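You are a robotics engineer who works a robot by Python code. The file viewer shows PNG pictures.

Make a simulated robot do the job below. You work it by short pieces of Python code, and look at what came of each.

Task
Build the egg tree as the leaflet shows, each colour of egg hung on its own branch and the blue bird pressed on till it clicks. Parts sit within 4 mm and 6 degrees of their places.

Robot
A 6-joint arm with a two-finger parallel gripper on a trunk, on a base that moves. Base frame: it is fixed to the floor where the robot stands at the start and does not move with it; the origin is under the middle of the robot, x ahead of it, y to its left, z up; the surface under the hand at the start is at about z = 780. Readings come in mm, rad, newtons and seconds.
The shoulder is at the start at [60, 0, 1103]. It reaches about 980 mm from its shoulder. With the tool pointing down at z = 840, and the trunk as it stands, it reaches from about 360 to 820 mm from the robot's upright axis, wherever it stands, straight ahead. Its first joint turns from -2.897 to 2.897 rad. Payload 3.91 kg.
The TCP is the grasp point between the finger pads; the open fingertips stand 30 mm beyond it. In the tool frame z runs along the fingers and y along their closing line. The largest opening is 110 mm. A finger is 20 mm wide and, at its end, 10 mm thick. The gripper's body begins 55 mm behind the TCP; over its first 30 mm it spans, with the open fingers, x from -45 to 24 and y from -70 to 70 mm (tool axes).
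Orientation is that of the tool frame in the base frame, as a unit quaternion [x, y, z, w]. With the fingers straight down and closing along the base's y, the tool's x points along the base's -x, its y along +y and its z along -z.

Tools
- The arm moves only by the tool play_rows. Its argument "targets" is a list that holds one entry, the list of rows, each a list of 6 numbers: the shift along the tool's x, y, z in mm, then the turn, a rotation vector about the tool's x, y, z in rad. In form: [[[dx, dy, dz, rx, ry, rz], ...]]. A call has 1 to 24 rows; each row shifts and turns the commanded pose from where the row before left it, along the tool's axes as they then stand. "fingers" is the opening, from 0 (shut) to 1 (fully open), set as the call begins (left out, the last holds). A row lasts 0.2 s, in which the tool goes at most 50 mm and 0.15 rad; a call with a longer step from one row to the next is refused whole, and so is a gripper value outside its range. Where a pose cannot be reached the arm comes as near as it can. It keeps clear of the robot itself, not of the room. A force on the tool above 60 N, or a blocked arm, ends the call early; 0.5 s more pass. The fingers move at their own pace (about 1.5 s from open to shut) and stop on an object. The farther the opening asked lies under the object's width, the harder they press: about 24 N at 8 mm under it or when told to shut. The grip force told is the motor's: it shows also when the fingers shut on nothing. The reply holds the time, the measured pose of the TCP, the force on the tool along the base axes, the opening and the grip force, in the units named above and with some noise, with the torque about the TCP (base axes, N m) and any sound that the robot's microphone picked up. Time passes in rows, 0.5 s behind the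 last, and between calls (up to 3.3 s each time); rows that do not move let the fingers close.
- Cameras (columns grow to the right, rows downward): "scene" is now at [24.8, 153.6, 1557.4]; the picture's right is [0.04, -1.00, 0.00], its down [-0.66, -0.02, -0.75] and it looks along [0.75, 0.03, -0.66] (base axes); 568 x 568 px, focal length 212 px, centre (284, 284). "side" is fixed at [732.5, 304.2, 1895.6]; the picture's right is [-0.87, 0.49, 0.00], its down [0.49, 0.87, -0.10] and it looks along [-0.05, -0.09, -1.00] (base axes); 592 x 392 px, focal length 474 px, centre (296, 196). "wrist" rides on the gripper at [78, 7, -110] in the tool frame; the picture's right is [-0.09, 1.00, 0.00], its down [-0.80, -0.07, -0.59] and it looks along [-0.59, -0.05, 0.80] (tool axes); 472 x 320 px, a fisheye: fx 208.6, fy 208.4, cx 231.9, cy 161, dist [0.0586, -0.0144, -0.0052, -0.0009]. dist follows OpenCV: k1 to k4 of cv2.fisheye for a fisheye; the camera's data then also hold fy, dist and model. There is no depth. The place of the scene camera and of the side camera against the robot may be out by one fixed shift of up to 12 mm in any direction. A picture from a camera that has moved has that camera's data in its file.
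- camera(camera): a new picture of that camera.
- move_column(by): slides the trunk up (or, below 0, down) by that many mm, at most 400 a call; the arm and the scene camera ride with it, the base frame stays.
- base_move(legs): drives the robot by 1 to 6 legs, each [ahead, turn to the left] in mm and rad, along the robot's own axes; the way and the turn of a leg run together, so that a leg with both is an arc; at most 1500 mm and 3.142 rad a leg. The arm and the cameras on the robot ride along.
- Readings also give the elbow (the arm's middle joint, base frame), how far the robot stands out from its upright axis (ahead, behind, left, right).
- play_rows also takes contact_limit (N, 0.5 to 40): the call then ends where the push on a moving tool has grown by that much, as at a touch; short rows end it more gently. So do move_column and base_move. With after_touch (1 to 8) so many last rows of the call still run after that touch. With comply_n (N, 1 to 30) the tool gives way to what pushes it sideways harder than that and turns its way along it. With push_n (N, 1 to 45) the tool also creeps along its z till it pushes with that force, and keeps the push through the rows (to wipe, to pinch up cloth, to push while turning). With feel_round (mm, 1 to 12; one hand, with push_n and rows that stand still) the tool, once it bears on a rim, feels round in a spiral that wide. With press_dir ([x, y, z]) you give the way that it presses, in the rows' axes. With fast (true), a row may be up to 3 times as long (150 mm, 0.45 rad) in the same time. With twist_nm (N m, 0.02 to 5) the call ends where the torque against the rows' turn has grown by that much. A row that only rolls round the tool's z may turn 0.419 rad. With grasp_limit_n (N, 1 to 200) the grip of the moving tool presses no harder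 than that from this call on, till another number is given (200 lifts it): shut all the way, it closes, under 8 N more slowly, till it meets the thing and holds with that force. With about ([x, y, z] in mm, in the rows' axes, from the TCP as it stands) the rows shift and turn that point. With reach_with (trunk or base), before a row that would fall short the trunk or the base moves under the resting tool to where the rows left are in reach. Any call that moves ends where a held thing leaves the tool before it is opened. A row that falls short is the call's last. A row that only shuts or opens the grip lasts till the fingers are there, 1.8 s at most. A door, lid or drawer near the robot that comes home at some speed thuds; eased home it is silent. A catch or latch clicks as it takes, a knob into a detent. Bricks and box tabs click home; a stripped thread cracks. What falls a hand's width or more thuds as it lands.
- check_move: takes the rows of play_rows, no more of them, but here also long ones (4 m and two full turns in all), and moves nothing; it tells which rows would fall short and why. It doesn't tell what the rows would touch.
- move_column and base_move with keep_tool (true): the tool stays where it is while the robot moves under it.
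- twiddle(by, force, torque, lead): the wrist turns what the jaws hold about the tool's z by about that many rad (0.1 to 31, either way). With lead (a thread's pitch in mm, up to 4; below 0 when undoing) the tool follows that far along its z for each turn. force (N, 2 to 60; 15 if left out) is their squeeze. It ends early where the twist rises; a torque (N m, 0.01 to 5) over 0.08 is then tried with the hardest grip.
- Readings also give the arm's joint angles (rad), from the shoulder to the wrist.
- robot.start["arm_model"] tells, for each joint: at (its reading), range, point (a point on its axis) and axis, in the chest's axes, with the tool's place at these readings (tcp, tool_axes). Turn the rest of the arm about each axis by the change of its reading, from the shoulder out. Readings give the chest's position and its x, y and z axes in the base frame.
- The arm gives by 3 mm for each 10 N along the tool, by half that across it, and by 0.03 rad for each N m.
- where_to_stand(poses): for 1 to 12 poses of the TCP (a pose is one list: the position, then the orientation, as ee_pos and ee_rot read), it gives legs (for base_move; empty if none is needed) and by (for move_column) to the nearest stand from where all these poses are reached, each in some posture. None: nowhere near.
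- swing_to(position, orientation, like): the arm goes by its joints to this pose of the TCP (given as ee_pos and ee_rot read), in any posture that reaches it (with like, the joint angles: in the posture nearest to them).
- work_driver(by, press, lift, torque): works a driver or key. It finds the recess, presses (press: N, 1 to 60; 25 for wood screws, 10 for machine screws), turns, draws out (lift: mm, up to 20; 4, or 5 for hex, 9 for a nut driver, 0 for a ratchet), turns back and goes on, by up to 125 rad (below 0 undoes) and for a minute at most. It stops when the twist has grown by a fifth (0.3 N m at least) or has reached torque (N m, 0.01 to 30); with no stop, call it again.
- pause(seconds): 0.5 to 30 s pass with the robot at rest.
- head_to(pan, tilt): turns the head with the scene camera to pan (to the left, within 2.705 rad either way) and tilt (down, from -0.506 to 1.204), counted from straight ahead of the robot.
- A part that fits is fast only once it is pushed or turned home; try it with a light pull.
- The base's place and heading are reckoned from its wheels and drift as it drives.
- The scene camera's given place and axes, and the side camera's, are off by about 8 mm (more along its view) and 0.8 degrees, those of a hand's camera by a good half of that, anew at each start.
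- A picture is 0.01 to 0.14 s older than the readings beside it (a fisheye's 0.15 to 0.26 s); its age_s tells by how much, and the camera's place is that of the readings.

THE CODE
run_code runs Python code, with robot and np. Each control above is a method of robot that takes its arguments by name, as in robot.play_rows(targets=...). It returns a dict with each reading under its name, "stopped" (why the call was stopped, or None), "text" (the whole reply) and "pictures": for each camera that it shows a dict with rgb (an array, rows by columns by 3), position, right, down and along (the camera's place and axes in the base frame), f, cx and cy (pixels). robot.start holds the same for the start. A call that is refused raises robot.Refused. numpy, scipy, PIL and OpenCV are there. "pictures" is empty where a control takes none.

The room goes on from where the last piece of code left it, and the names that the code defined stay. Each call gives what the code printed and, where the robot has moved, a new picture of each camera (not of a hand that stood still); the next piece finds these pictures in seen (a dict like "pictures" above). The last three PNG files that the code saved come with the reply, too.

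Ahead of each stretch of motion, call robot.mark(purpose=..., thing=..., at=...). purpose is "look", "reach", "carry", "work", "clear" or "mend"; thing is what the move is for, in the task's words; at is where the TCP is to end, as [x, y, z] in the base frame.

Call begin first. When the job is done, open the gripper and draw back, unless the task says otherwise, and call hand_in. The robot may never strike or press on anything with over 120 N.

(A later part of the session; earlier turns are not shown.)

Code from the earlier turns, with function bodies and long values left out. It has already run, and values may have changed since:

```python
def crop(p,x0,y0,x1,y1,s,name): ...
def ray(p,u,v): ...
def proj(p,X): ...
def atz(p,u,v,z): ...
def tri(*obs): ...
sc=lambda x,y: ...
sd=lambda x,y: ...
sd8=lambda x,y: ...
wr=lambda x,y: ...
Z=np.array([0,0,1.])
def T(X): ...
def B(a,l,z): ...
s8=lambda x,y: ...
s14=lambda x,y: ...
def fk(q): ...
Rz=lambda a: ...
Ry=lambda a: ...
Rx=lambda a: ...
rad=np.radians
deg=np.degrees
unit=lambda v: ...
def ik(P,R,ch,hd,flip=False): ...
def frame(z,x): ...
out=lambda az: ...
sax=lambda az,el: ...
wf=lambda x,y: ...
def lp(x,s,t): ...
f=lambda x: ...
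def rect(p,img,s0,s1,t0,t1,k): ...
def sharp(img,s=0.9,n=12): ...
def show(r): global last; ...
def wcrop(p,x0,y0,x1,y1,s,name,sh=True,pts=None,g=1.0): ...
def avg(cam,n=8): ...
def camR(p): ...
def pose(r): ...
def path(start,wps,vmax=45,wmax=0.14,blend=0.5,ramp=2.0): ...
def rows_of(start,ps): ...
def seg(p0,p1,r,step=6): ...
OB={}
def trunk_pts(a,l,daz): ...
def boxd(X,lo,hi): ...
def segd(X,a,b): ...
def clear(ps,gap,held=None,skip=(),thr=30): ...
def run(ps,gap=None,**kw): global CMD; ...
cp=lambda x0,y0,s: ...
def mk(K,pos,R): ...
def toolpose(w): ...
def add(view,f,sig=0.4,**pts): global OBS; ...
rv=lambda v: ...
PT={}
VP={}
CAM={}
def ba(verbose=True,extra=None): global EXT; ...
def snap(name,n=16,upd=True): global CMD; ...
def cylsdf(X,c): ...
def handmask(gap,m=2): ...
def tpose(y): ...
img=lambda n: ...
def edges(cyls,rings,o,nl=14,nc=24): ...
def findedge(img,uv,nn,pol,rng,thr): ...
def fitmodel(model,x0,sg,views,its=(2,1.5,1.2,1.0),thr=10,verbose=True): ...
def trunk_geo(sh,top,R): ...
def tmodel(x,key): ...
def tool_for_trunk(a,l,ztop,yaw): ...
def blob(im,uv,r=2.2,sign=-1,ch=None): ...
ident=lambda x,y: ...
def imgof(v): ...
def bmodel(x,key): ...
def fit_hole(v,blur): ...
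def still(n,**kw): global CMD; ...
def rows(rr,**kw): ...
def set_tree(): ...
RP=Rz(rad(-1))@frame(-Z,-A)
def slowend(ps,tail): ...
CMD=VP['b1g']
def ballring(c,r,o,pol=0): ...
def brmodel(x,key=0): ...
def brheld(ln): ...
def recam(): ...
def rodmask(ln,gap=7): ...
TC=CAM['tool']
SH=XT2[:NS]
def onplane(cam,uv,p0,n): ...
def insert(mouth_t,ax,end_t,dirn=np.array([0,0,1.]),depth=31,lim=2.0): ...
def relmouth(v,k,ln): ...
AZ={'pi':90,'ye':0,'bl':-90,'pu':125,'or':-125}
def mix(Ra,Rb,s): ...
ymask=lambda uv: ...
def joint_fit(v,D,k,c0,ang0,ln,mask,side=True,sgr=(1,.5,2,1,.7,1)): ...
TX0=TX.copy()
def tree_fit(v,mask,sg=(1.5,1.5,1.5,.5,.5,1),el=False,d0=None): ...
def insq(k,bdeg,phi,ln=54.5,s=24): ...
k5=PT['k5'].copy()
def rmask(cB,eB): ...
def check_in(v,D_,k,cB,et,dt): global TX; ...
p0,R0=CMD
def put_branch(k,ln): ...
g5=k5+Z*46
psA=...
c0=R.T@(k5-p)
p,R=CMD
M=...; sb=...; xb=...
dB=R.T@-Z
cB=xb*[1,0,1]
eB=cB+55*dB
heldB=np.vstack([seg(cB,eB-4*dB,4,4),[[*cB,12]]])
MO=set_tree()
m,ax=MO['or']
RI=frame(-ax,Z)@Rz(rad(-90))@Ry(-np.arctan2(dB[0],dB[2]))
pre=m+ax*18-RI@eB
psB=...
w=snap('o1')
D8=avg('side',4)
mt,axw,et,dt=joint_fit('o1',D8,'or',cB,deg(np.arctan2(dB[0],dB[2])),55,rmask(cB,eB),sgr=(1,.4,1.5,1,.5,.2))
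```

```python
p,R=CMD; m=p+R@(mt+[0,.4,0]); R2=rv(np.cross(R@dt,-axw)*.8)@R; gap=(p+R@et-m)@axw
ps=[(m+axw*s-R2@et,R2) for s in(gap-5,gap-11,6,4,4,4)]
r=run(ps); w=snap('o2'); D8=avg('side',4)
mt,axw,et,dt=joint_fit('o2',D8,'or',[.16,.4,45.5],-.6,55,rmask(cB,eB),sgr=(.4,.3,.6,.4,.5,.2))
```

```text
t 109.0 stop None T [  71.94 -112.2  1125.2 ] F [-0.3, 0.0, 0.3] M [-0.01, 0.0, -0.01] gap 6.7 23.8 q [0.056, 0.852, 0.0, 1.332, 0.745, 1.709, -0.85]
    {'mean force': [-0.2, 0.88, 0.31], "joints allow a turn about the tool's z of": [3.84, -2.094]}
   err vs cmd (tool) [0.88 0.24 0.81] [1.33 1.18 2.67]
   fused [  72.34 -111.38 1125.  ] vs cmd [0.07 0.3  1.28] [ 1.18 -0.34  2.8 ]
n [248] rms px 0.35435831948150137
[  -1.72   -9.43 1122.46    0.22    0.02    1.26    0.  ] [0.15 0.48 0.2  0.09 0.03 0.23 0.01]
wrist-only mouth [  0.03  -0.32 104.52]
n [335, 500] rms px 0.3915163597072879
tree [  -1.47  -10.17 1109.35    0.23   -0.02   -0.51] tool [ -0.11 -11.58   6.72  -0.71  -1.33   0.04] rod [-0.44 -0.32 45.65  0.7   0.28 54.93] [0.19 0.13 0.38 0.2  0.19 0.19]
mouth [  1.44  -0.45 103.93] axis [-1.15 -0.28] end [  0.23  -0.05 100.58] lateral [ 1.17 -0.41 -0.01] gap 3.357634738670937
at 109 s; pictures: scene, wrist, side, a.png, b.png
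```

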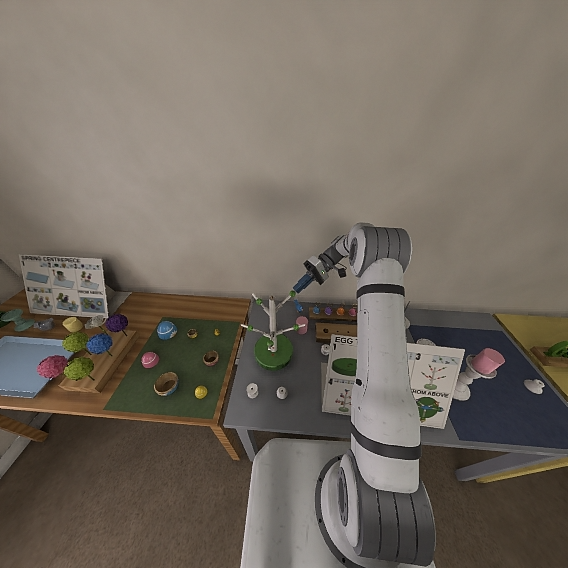

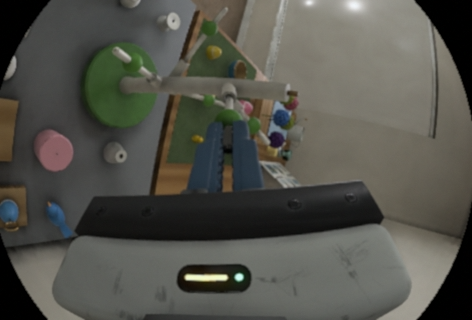

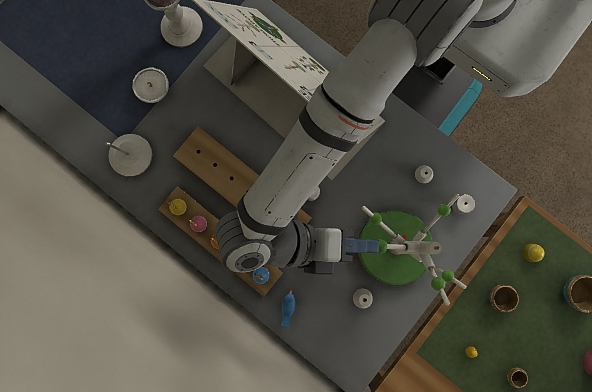

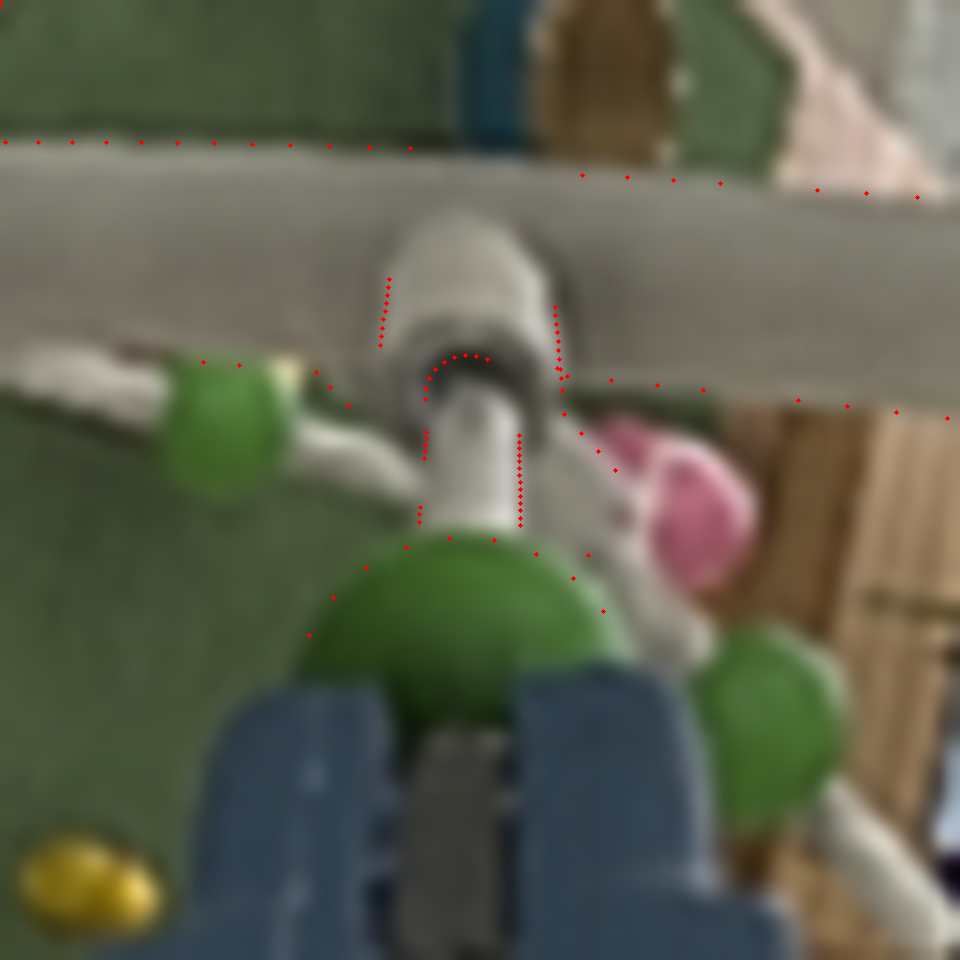

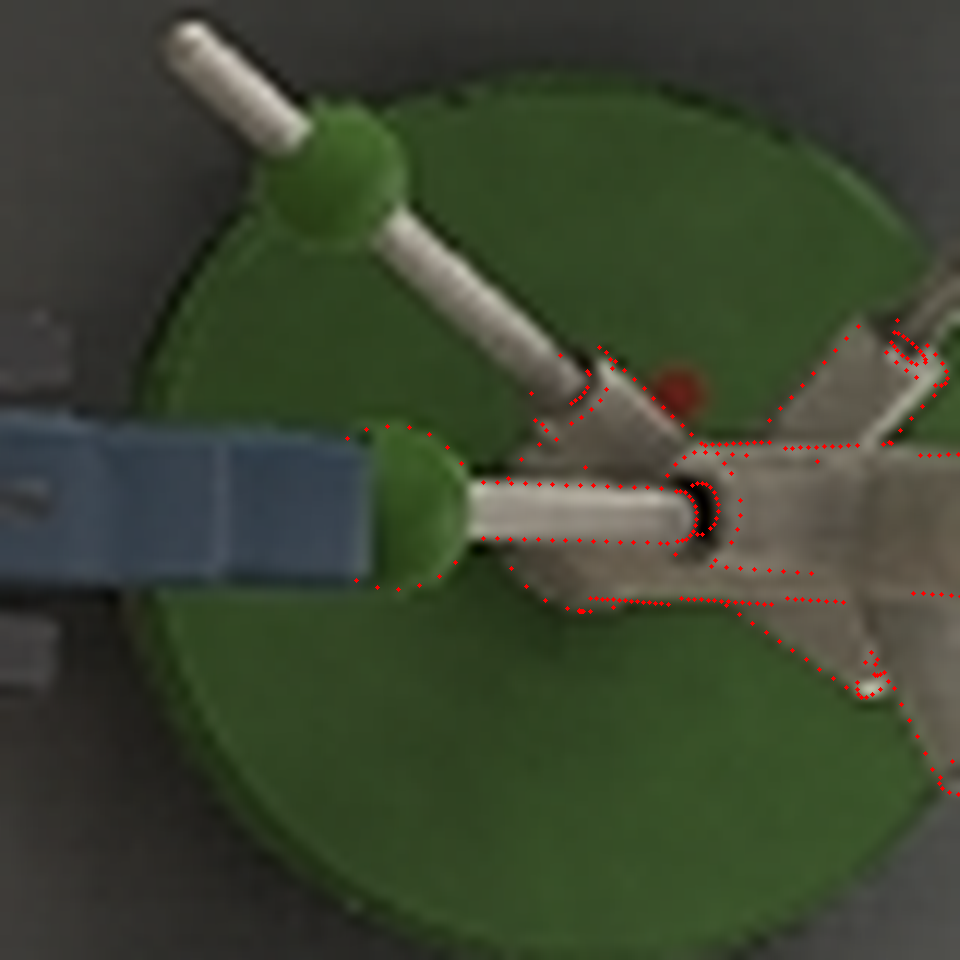

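```python
d_=np.array([0,0,1.])
rr=[np.r_[d_*s+([.15,0,0] if i<2 else np.zeros(3)),0,0,0] for i,s in enumerate([1.5,1.5,1.5,1.5,2,3,3,3,3,3,2,1.5,1.2,1.2,1.2,1.2])]
r=rows(rr,contact_limit=3.0)
w=snap('o3'); D10=avg('side',4); et=np.array([-.2,0,100.5]); check_in('o3',D10,'or',cB,et,d_)
wcrop(w,190,65,270,145,10,'b.png',g=1.2); wcrop(D10,365,205,455,290,10,'c.png')
```

```text
t 110.8 stop stopped in row 7: the force on the tool changed by as much as was asked; the commanded pose now lies on the row's line, as far along as the tool got T [  70.63 -108.53 1122.3 ] F [-0.3, -0.7, 1.1] M [0.05, 0.09, -0.02] gap 6.7 24.0 q [0.052, 0.85, 0.0, 1.347, 0.749, 1.698, -0.857]
    {"joints allow a turn about the tool's z of": [3.84, -2.094], 'stopped in row 7': "the force on the tool changed by as much as was asked; the commanded pose now lies on the row's line, as far along as the tool got"}
   fused [  70.36 -107.95 1122.15] vs cmd [-0.41 -0.4   4.85] [-1.27 -1.48  0.67]
side trunk (np.int64(354), array([  -0.  ,  -11.51, 1121.3 ,   -0.02,   -0.09,   -0.02]))
n [223] rms px 0.5029538738355347
[   1.86  -17.11 1125.92    1.73    0.51    3.62   -0.  ] [0.18 0.58 0.24 0.14 0.04 0.25 0.01]
depth 8.049284723050533 lat 0.38698826627824623 -1.4281196686262756
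at 111 s; pictures: scene, wrist, side, b.png, c.png
```

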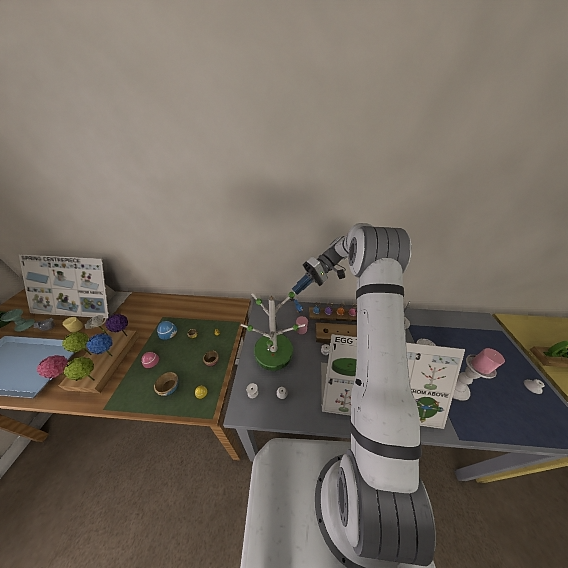

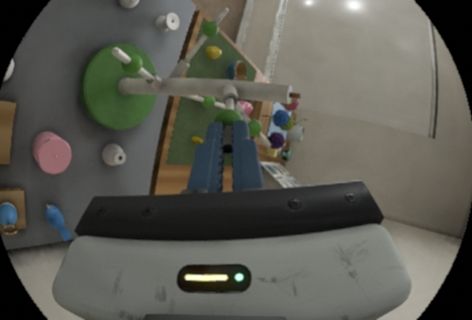

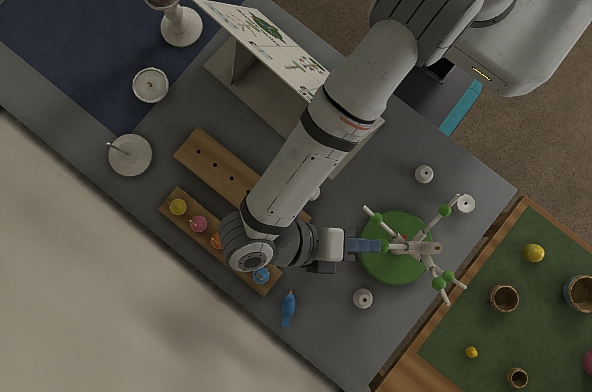

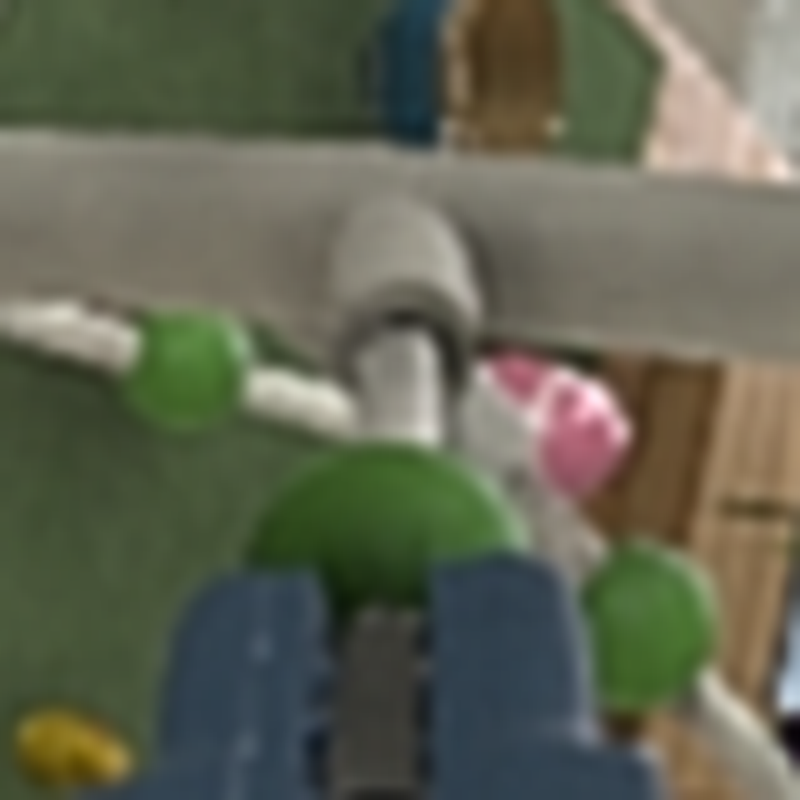

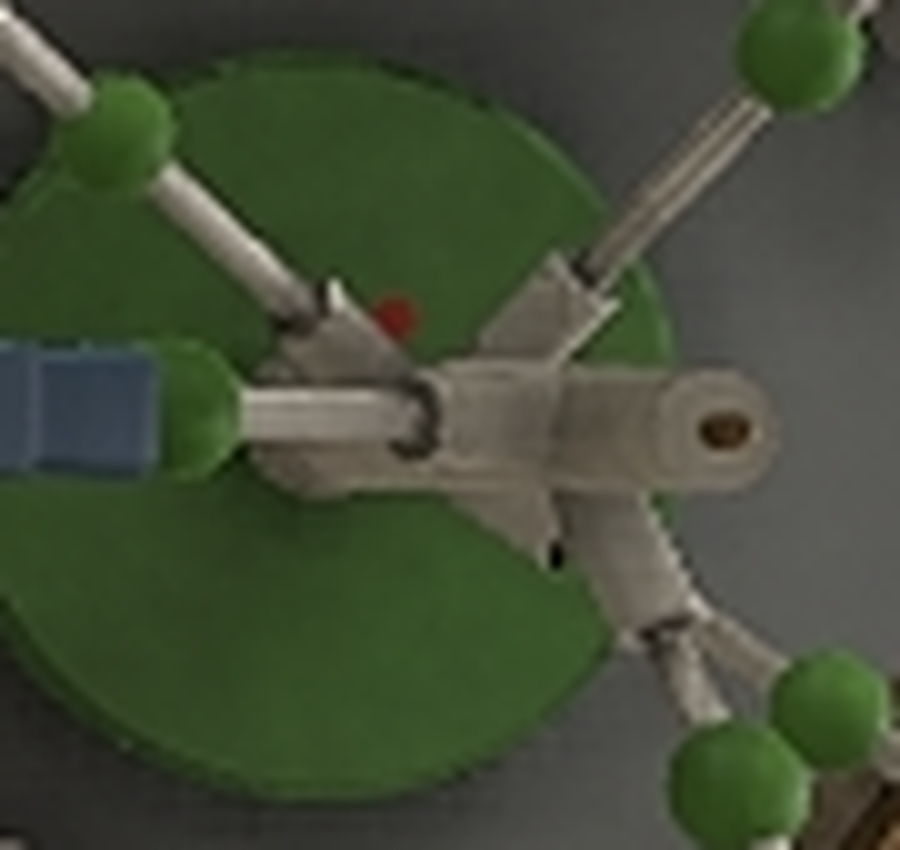

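```python
rr=[np.r_[d_*s+([0,.5,0] if i<2 else np.zeros(3)),0,0,0] for i,s in enumerate([.3,.7,1.5,2,3,3,3,3,2.5,2,1.5,1.2,1.2,1.2])]
r=rows(rr,contact_limit=3.5)
w=snap('o4'); D10=avg('side',4); D0OFF=np.array([-1.5,2.5,1.]); check_in('o4',D10,'or',cB,et,d_)
print(VP['o2'][1].T@(VP['o4'][0]-VP['o2'][0]))
wcrop(w,190,65,270,145,10,'b.png',g=1.2); wcrop(D10,365,205,475,310,9,'c.png')
```

```text
t 112.5 stop stopped in row 6: the force on the tool changed by as much as was asked; the commanded pose now lies on the row's line, as far along as the tool got T [  67.85 -105.02 1122.  ] F [1.1, 0.5, 1.4] M [0.06, 0.08, -0.01] gap 6.7 23.5 q [0.049, 0.848, 0.0, 1.353, 0.756, 1.696, -0.859]
    {"joints allow a turn about the tool's z of": [3.84, -2.094], 'stopped in row 6': "the force on the tool changed by as much as was asked; the commanded pose now lies on the row's line, as far along as the tool got"}
   fused [  67.57 -104.9  1122.14] vs cmd [0.52 2.1  3.53] [-7.57 -0.7  -1.2 ]
side trunk (np.int64(359), array([  -1.94,   -7.25, 1121.3 ,   -0.77,   -0.33,   -0.1 ]))
n [260] rms px 0.3879123147066124
[  -4.63   -2.12 1122.98   -0.84   -0.47    1.66    0.  ] [0.14 0.41 0.17 0.09 0.03 0.19 0.01]
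depth -0.6906405579731114 lat -1.5600235360898878 1.6003906874782312
[0.1  1.71 8.37]
at 112 s; pictures: scene, wrist, side, b.png, c.png
```

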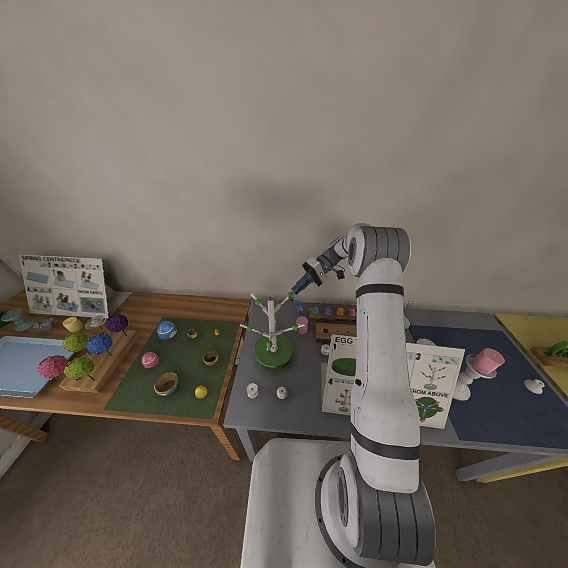

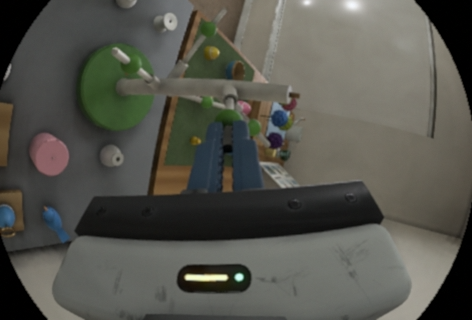

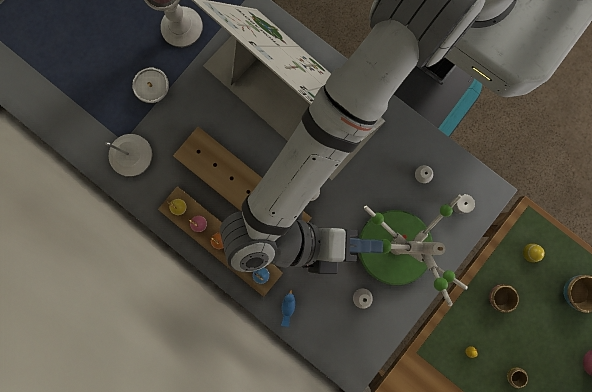

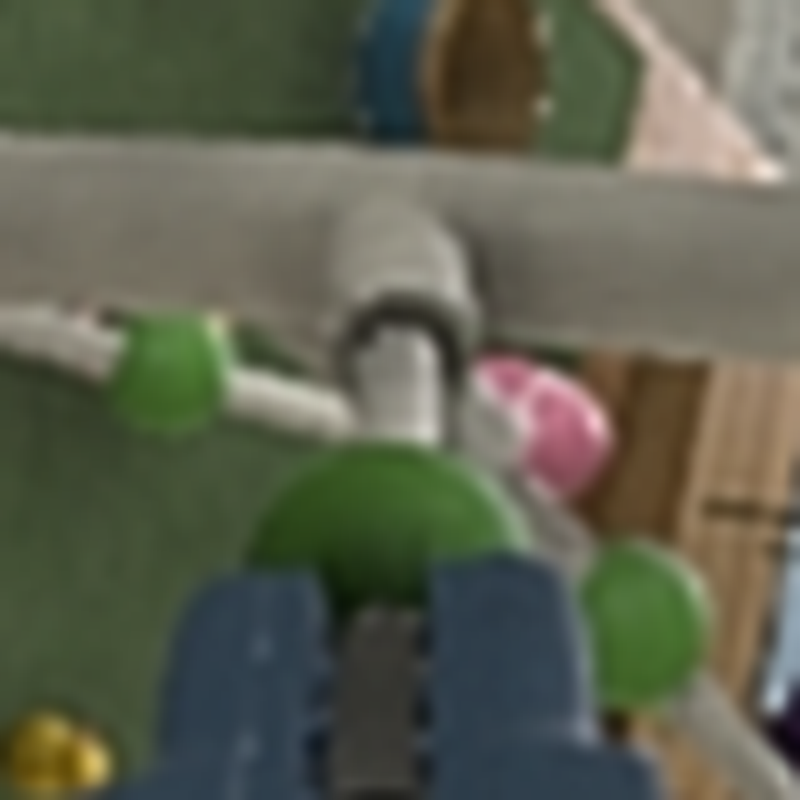

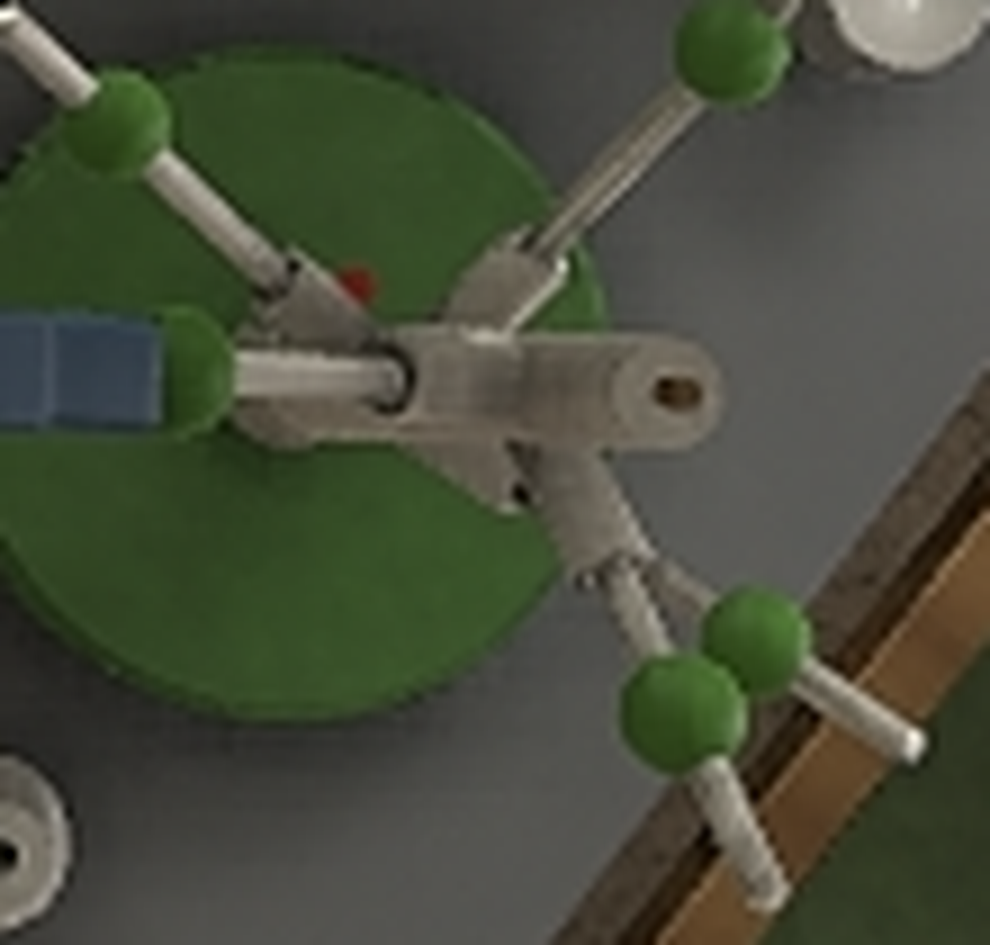

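```python
robot.mark(purpose='mend',thing='short branch',at=list(CMD[0]+CMD[1][:,1]*1.6))
r=rows([[0,.8,-.3,0,0,0],[0,.8,-.3,0,0,0],[0]*6,[0]*6])
w=snap('o5'); D10=avg('side',4); check_in('o5',D10,'or',cB,et,d_)
print(VP['o2'][1].T@(VP['o5'][0]-VP['o2'][0]))
wcrop(w,190,65,270,145,10,'b.png',g=1.2); wcrop(D10,365,205,475,310,9,'c.png')
```

```text
t 113.3 stop None T [  68.93 -103.95 1122.7 ] F [-0.6, 0.3, 0.2] M [0.03, 0.0, 0.0] gap 6.7 24.5 q [0.047, 0.846, 0.0, 1.353, 0.756, 1.695, -0.857]
    {'mean force': [-0.18, -0.34, -0.18], "joints allow a turn about the tool's z of": [3.84, -2.094]}
   fused [  68.84 -103.97 1122.65] vs cmd [-1.57  0.47 -0.25] [ 1.96 -0.52 -0.8 ]
side trunk (np.int64(364), array([   0.14,   -8.7 , 1121.3 ,   -0.34,    0.13,    0.67]))
n [257] rms px 0.41338294128909714
[  -2.09   -3.07 1123.01   -0.54   -0.25    2.74    0.  ] [0.15 0.47 0.18 0.11 0.04 0.24 0.01]
depth 0.5967402032563882 lat -2.146478152619089 0.20726699578272745
[-1.47  2.17  8.12]
at 113 s; pictures: scene, wrist, side, b.png, c.png
```

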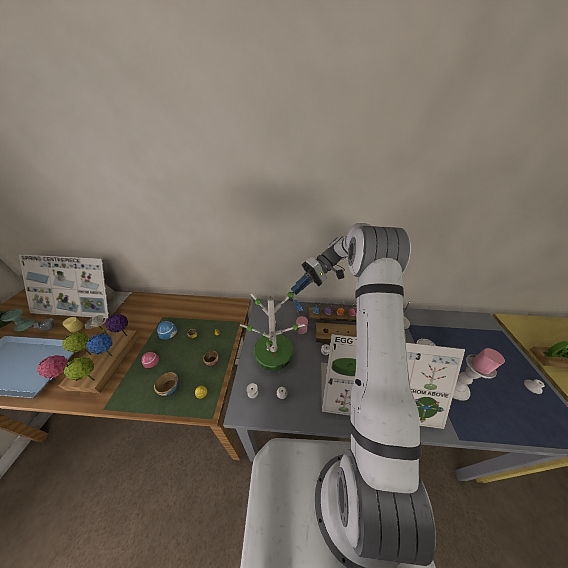

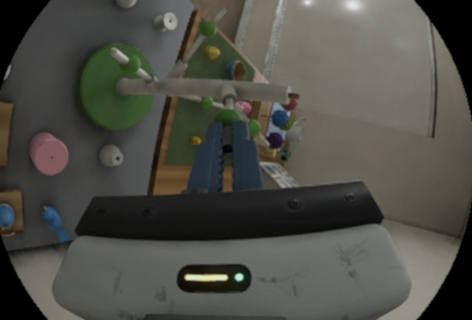

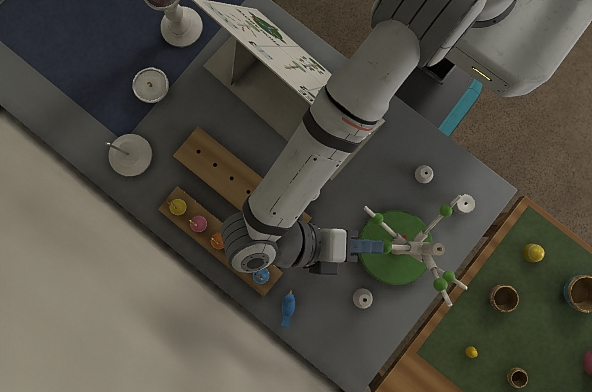

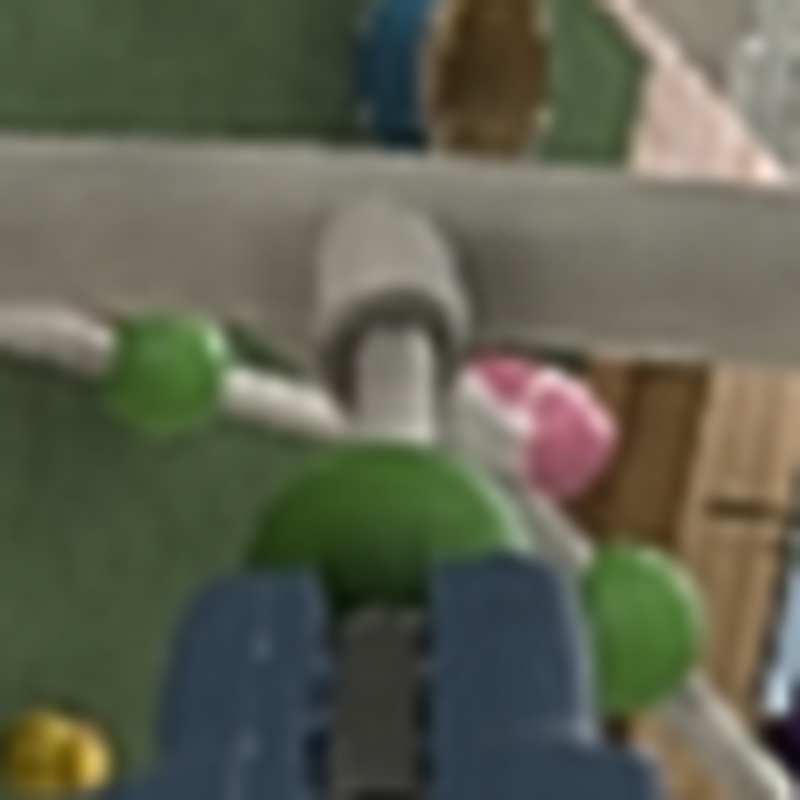

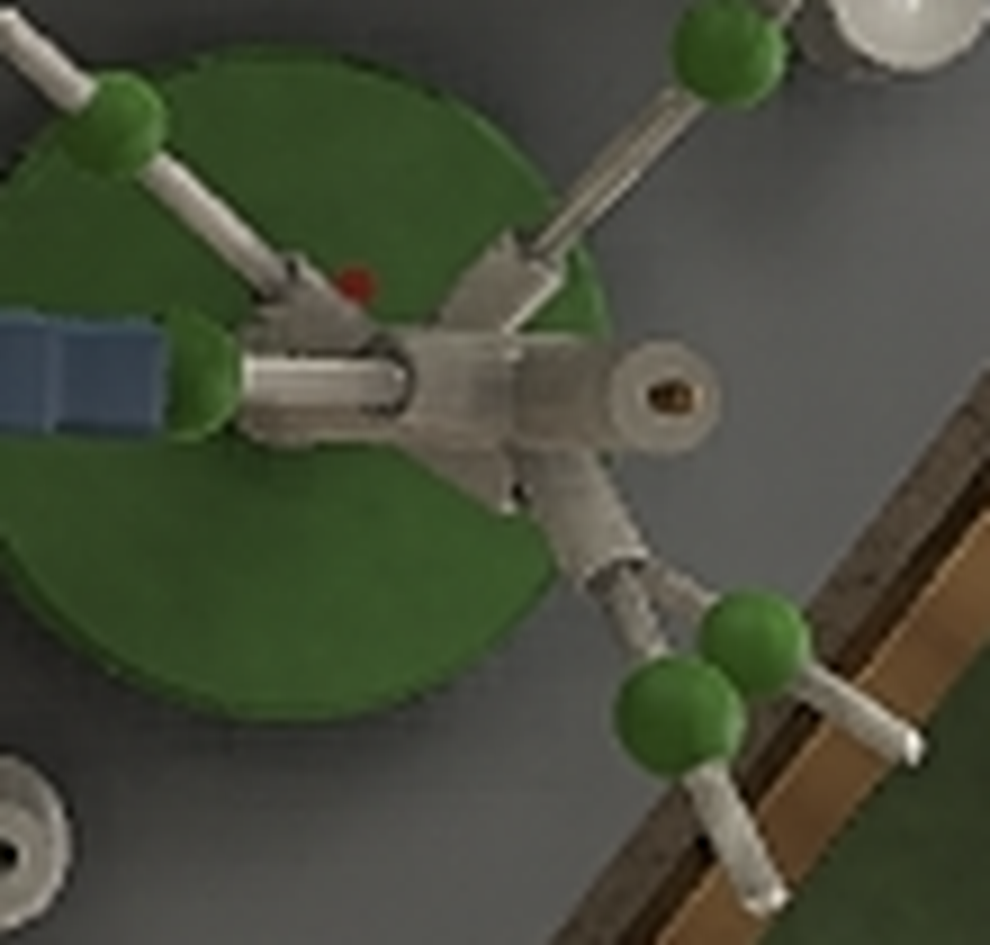

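```python
robot.mark(purpose='carry',thing='short branch',at=list(CMD[0]+CMD[1][:,2]*20))
st=[(1,.3),(1.2,.3),(1.5,.1),(1.5,0),(2,0),(2.5,0),(2.5,-.3),(2.5,-.4),(2.5,-.4),(1.8,-.3),(1.2,0),(1.2,0),(1.2,0),(1.0,0)]
r=rows([[.1,y,z,0,0,0] for z,y in st],contact_limit=3.5)
w=snap('o6'); D10=avg('side',4); check_in('o6',D10,'or',cB,et,d_)
print(VP['o2'][1].T@(VP['o6'][0]-VP['o2'][0]))
wcrop(w,190,65,270,145,10,'b.png',g=1.2); wcrop(D10,365,205,475,310,9,'c.png')
```

```text
t 116.3 stop None T [  56.06  -89.19 1110.9 ] F [0.7, -0.6, 2.3] M [0.03, 0.08, 0.01] gap 6.7 23.8 q [0.026, 0.834, 0.0, 1.415, 0.77, 1.649, -0.88]
    {"joints allow a turn about the tool's z of": [3.84, -2.094]}
   fused [  56.24  -89.14 1110.86] vs cmd [ 1.6  -0.27 22.7 ] [-2.66 -0.7  -0.38]
side trunk (np.int64(350), array([  -3.49,   -7.11, 1121.3 ,   -0.7 ,   -0.61,    0.18]))
n [234] rms px 0.3870607174591193
[  -5.07   -1.41 1122.03   -0.99   -0.79    1.55    0.  ] [0.12 0.43 0.16 0.08 0.03 0.24 0.01]
depth 20.898587092256022 lat -1.6203814087788906 1.0407854088832944
[ 0.07  2.05 30.82]
at 116 s; pictures: scene, wrist, side, b.png, c.png
```

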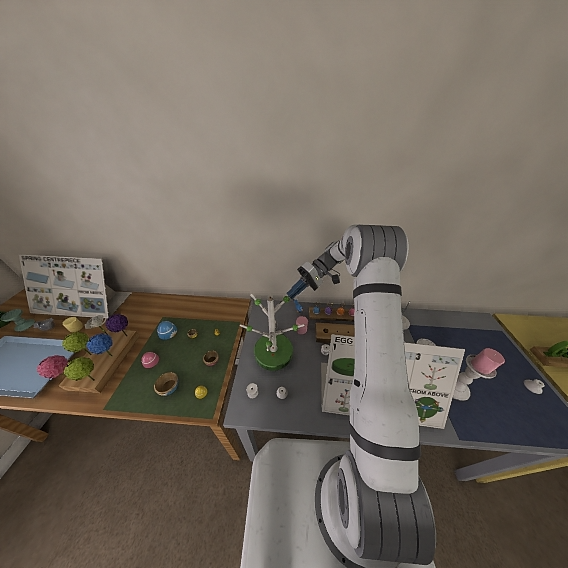

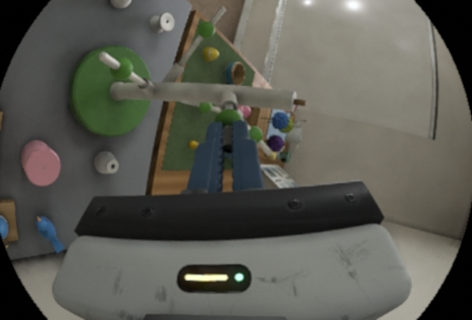

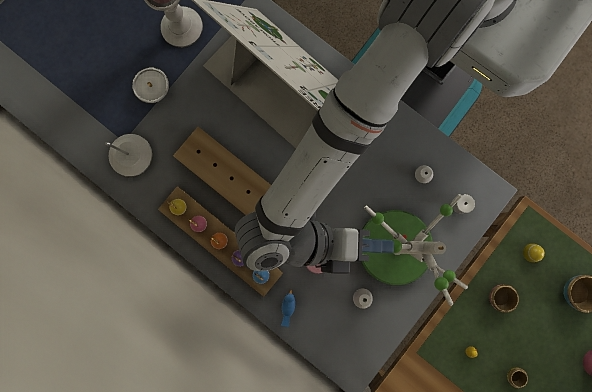

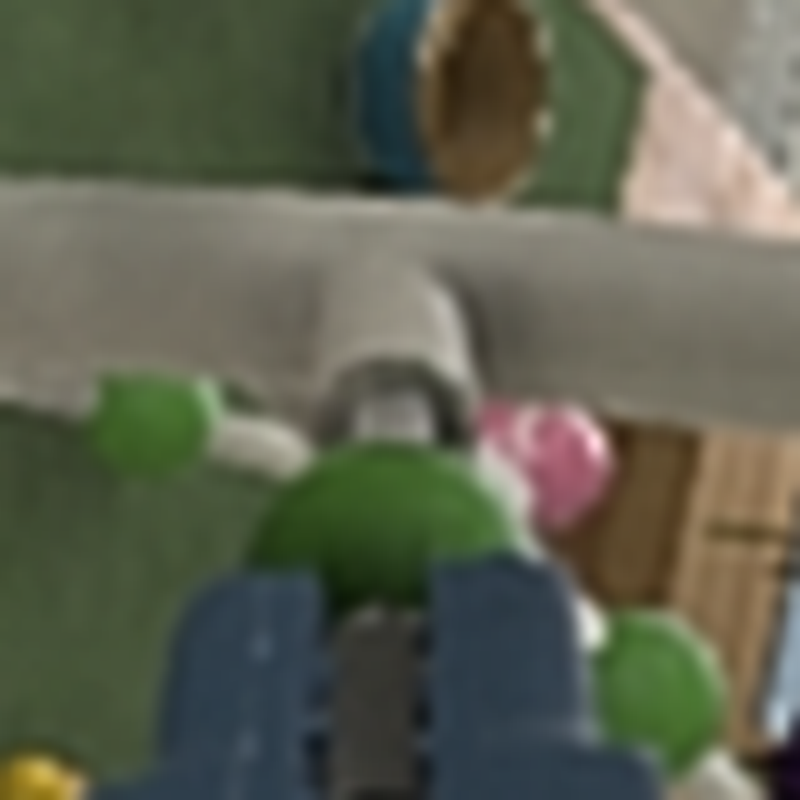

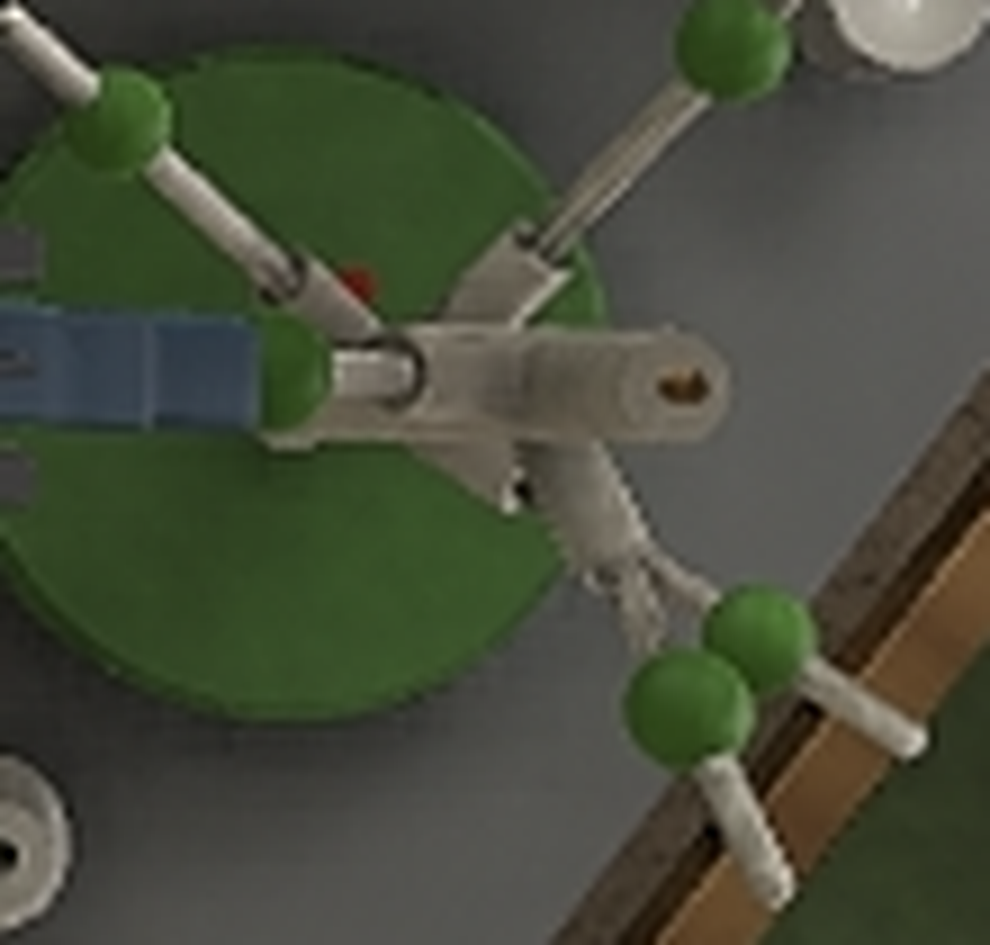

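```python
robot.mark(purpose='work',thing='short branch',at=list(CMD[0]+CMD[1][:,2]*2))
r=rows([[-.2,-.4,.5,0,0,0]]*4,contact_limit=4)
w=snap('o7'); D11=avg('side',4); check_in('o7',D11,'or',cB,et,d_)
print(VP['o2'][1].T@(VP['o7'][0]-VP['o2'][0]))
wcrop(w,190,65,270,145,10,'b.png',g=1.2); wcrop(D11,365,205,475,310,9,'c.png')
```

```text
t 117.5 stop stopped in row 3: the force on the tool changed by as much as was asked; the commanded pose now lies on the row's line, as far along as the tool got T [  55.4   -89.47 1110.8 ] F [0.5, -0.6, 2.7] M [0.07, 0.05, -0.03] gap 6.7 23.5 q [0.026, 0.833, 0.0, 1.419, 0.768, 1.649, -0.878]
    {"joints allow a turn about the tool's z of": [3.84, -2.094], 'stopped in row 3': "the force on the tool changed by as much as was asked; the commanded pose now lies on the row's line, as far along as the tool got"}
   fused [  55.07  -89.39 1111.39] vs cmd [1.11 0.7  0.14] [-0.71  1.31  2.43]
side trunk (np.int64(361), array([  -3.73,   -8.35, 1121.3 ,   -0.45,   -0.77,    1.13]))
n [242] rms px 0.3904290019194348
[  -6.6    -1.62 1122.74   -0.89   -0.95    2.86    0.  ] [0.12 0.41 0.16 0.09 0.03 0.22 0.01]
depth 20.78594529556952 lat -2.4634844519266177 1.2811662925196237
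[ 1.18  2.75 30.96]
at 117 s; pictures: scene, wrist, side, b.png, c.png
```

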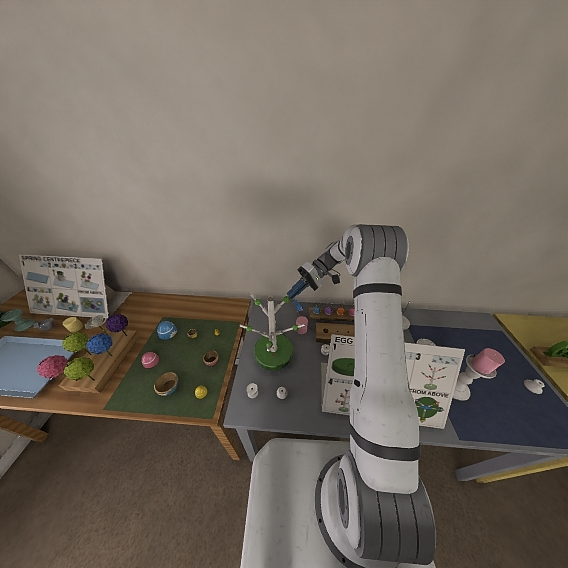

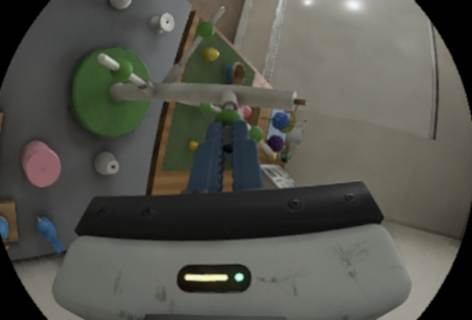

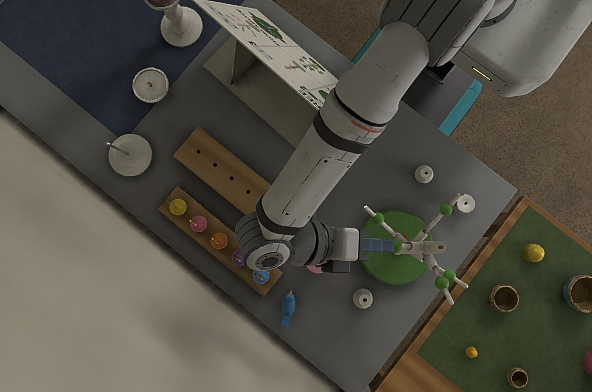

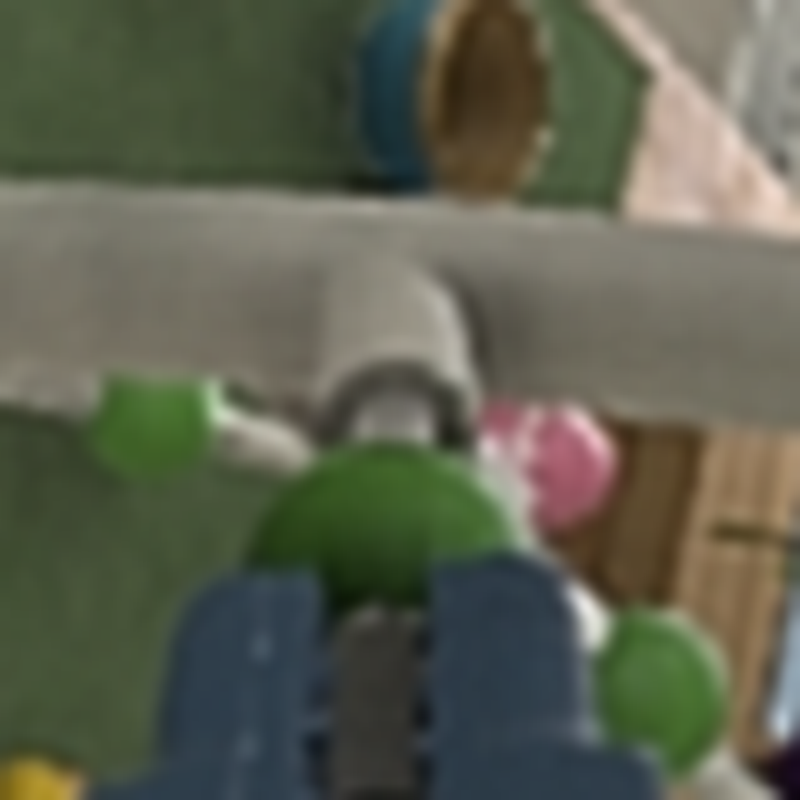

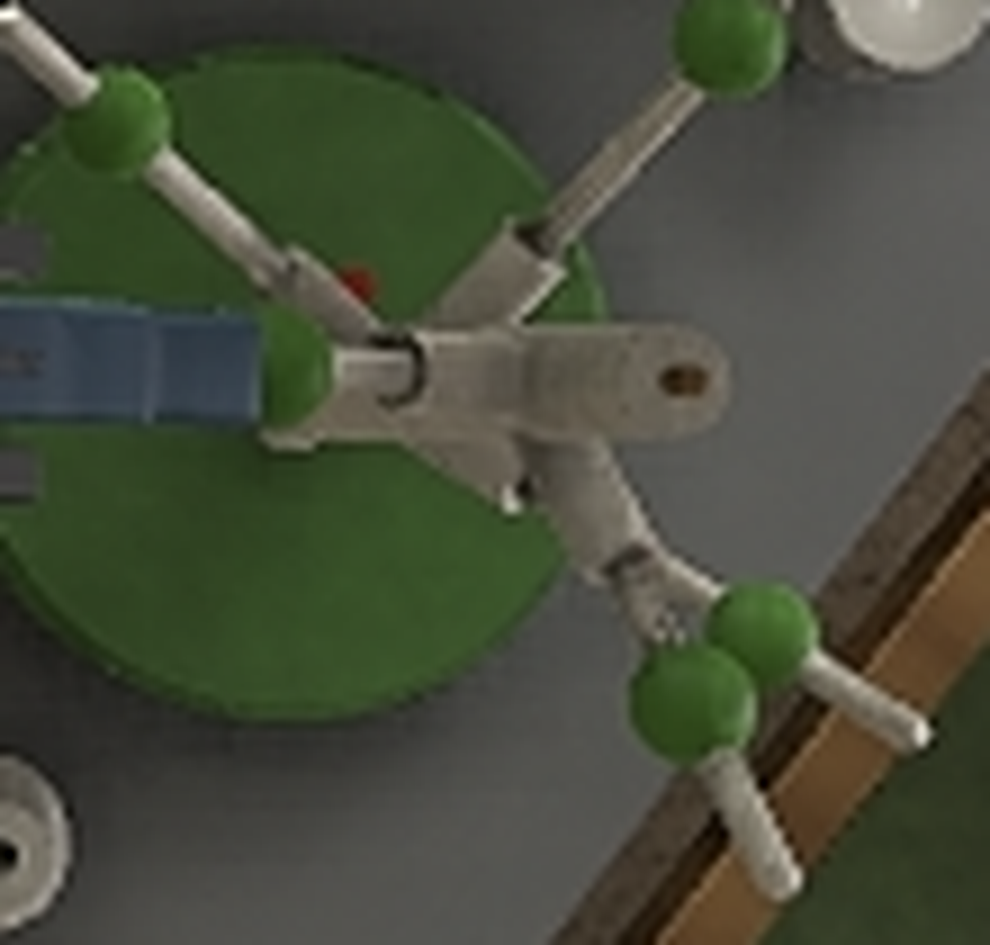

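```python
p0,R0=CMD
robot.mark(purpose='clear',thing='short branch',at=list(p0-R0[:,2]*55))
r=still(1,fingers=38/110); w=snap('o8'); D12=avg('side',8); S12=avg('scene',8)
LN={'pi':61,'ye':61,'bl':61,'pu':31,'or':31}
def full_geo(x,o):
    top,Rr=tpose(x[:6]); cy,ri,mo=trunk_geo(SH,top,Rr); bd={}
    ri=ri[:2]+ri[2::2]
    for i,k in enumerate(LN):
        ln,daz,el=x[6+3*i:9+3*i]; m,ax=mo[k]; d=Rr@sax(AZ[k]+daz,el); b0=m-ax*12; c=b0+d*(ln+12); bd[k]=(c,d)
        cy+=[(b0+d*12,c-d*10,3.95),(c+d*11,c+d*37,3.95),(c-d*8,c+d*8,8,9)]; ri+=[ballring(c,11.4,o)]*2
    return cy,ri,bd
FX0=np.r_[TX0,np.concatenate([[LN[k],0,29.5] for k in LN])]; FS=[2,2,.3,.5,.5,1]+[3,1.5,.5]*5
FX,sd_,M=fitmodel(lambda x,k:full_geo(x,CAM['side']['position'])[:2],FX0,FS,[(0,CAM['side'],D12['all'][0],None)],thr=6)
print(FX[:6]); print(FX[6:].reshape(5,3),sd_[6:].reshape(5,3))
wcrop(D12,350,185,480,315,9,'c.png',pts=proj(CAM['side'],edges(*full_geo(FX,CAM['side']['position'])[:2],CAM['side']['position'])[0][M[0][0]])); wcrop(w,60,0,340,200,5,'b.png',g=1.2)
```

```text
t 118.2 stop None T [  55.98  -89.38 1109.2 ] F [-0.5, -0.3, 0.5] M [0.02, -0.03, -0.01] gap 37.5 0.0 q [0.024, 0.831, 0.0, 1.421, 0.763, 1.639, -0.881]
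    {'mean force': [-0.22, -0.15, 0.13], "joints allow a turn about the tool's z of": [3.84, -2.094]}
   fused [  55.89  -89.59 1109.34] vs cmd [-0.57 -2.09  0.49] [11.53 -0.73 -2.18]
n [662] rms px 0.3451181050300601
[   0.98  -12.48 1121.19    0.33    0.25    0.56]
[[60.76  0.39 29.48]
 [61.34  0.33 29.63]
 [62.16 -0.25 29.58]
 [31.39  0.25 29.63]
 [26.71  3.   29.45]] [[0.26 0.21 0.5 ]
 [0.28 0.23 0.52]
 [0.51 0.22 0.5 ]
 [0.23 0.27 0.52]
 [0.47 0.31 0.5 ]]
at 118 s; pictures: scene, wrist, side, c.png, b.png
```

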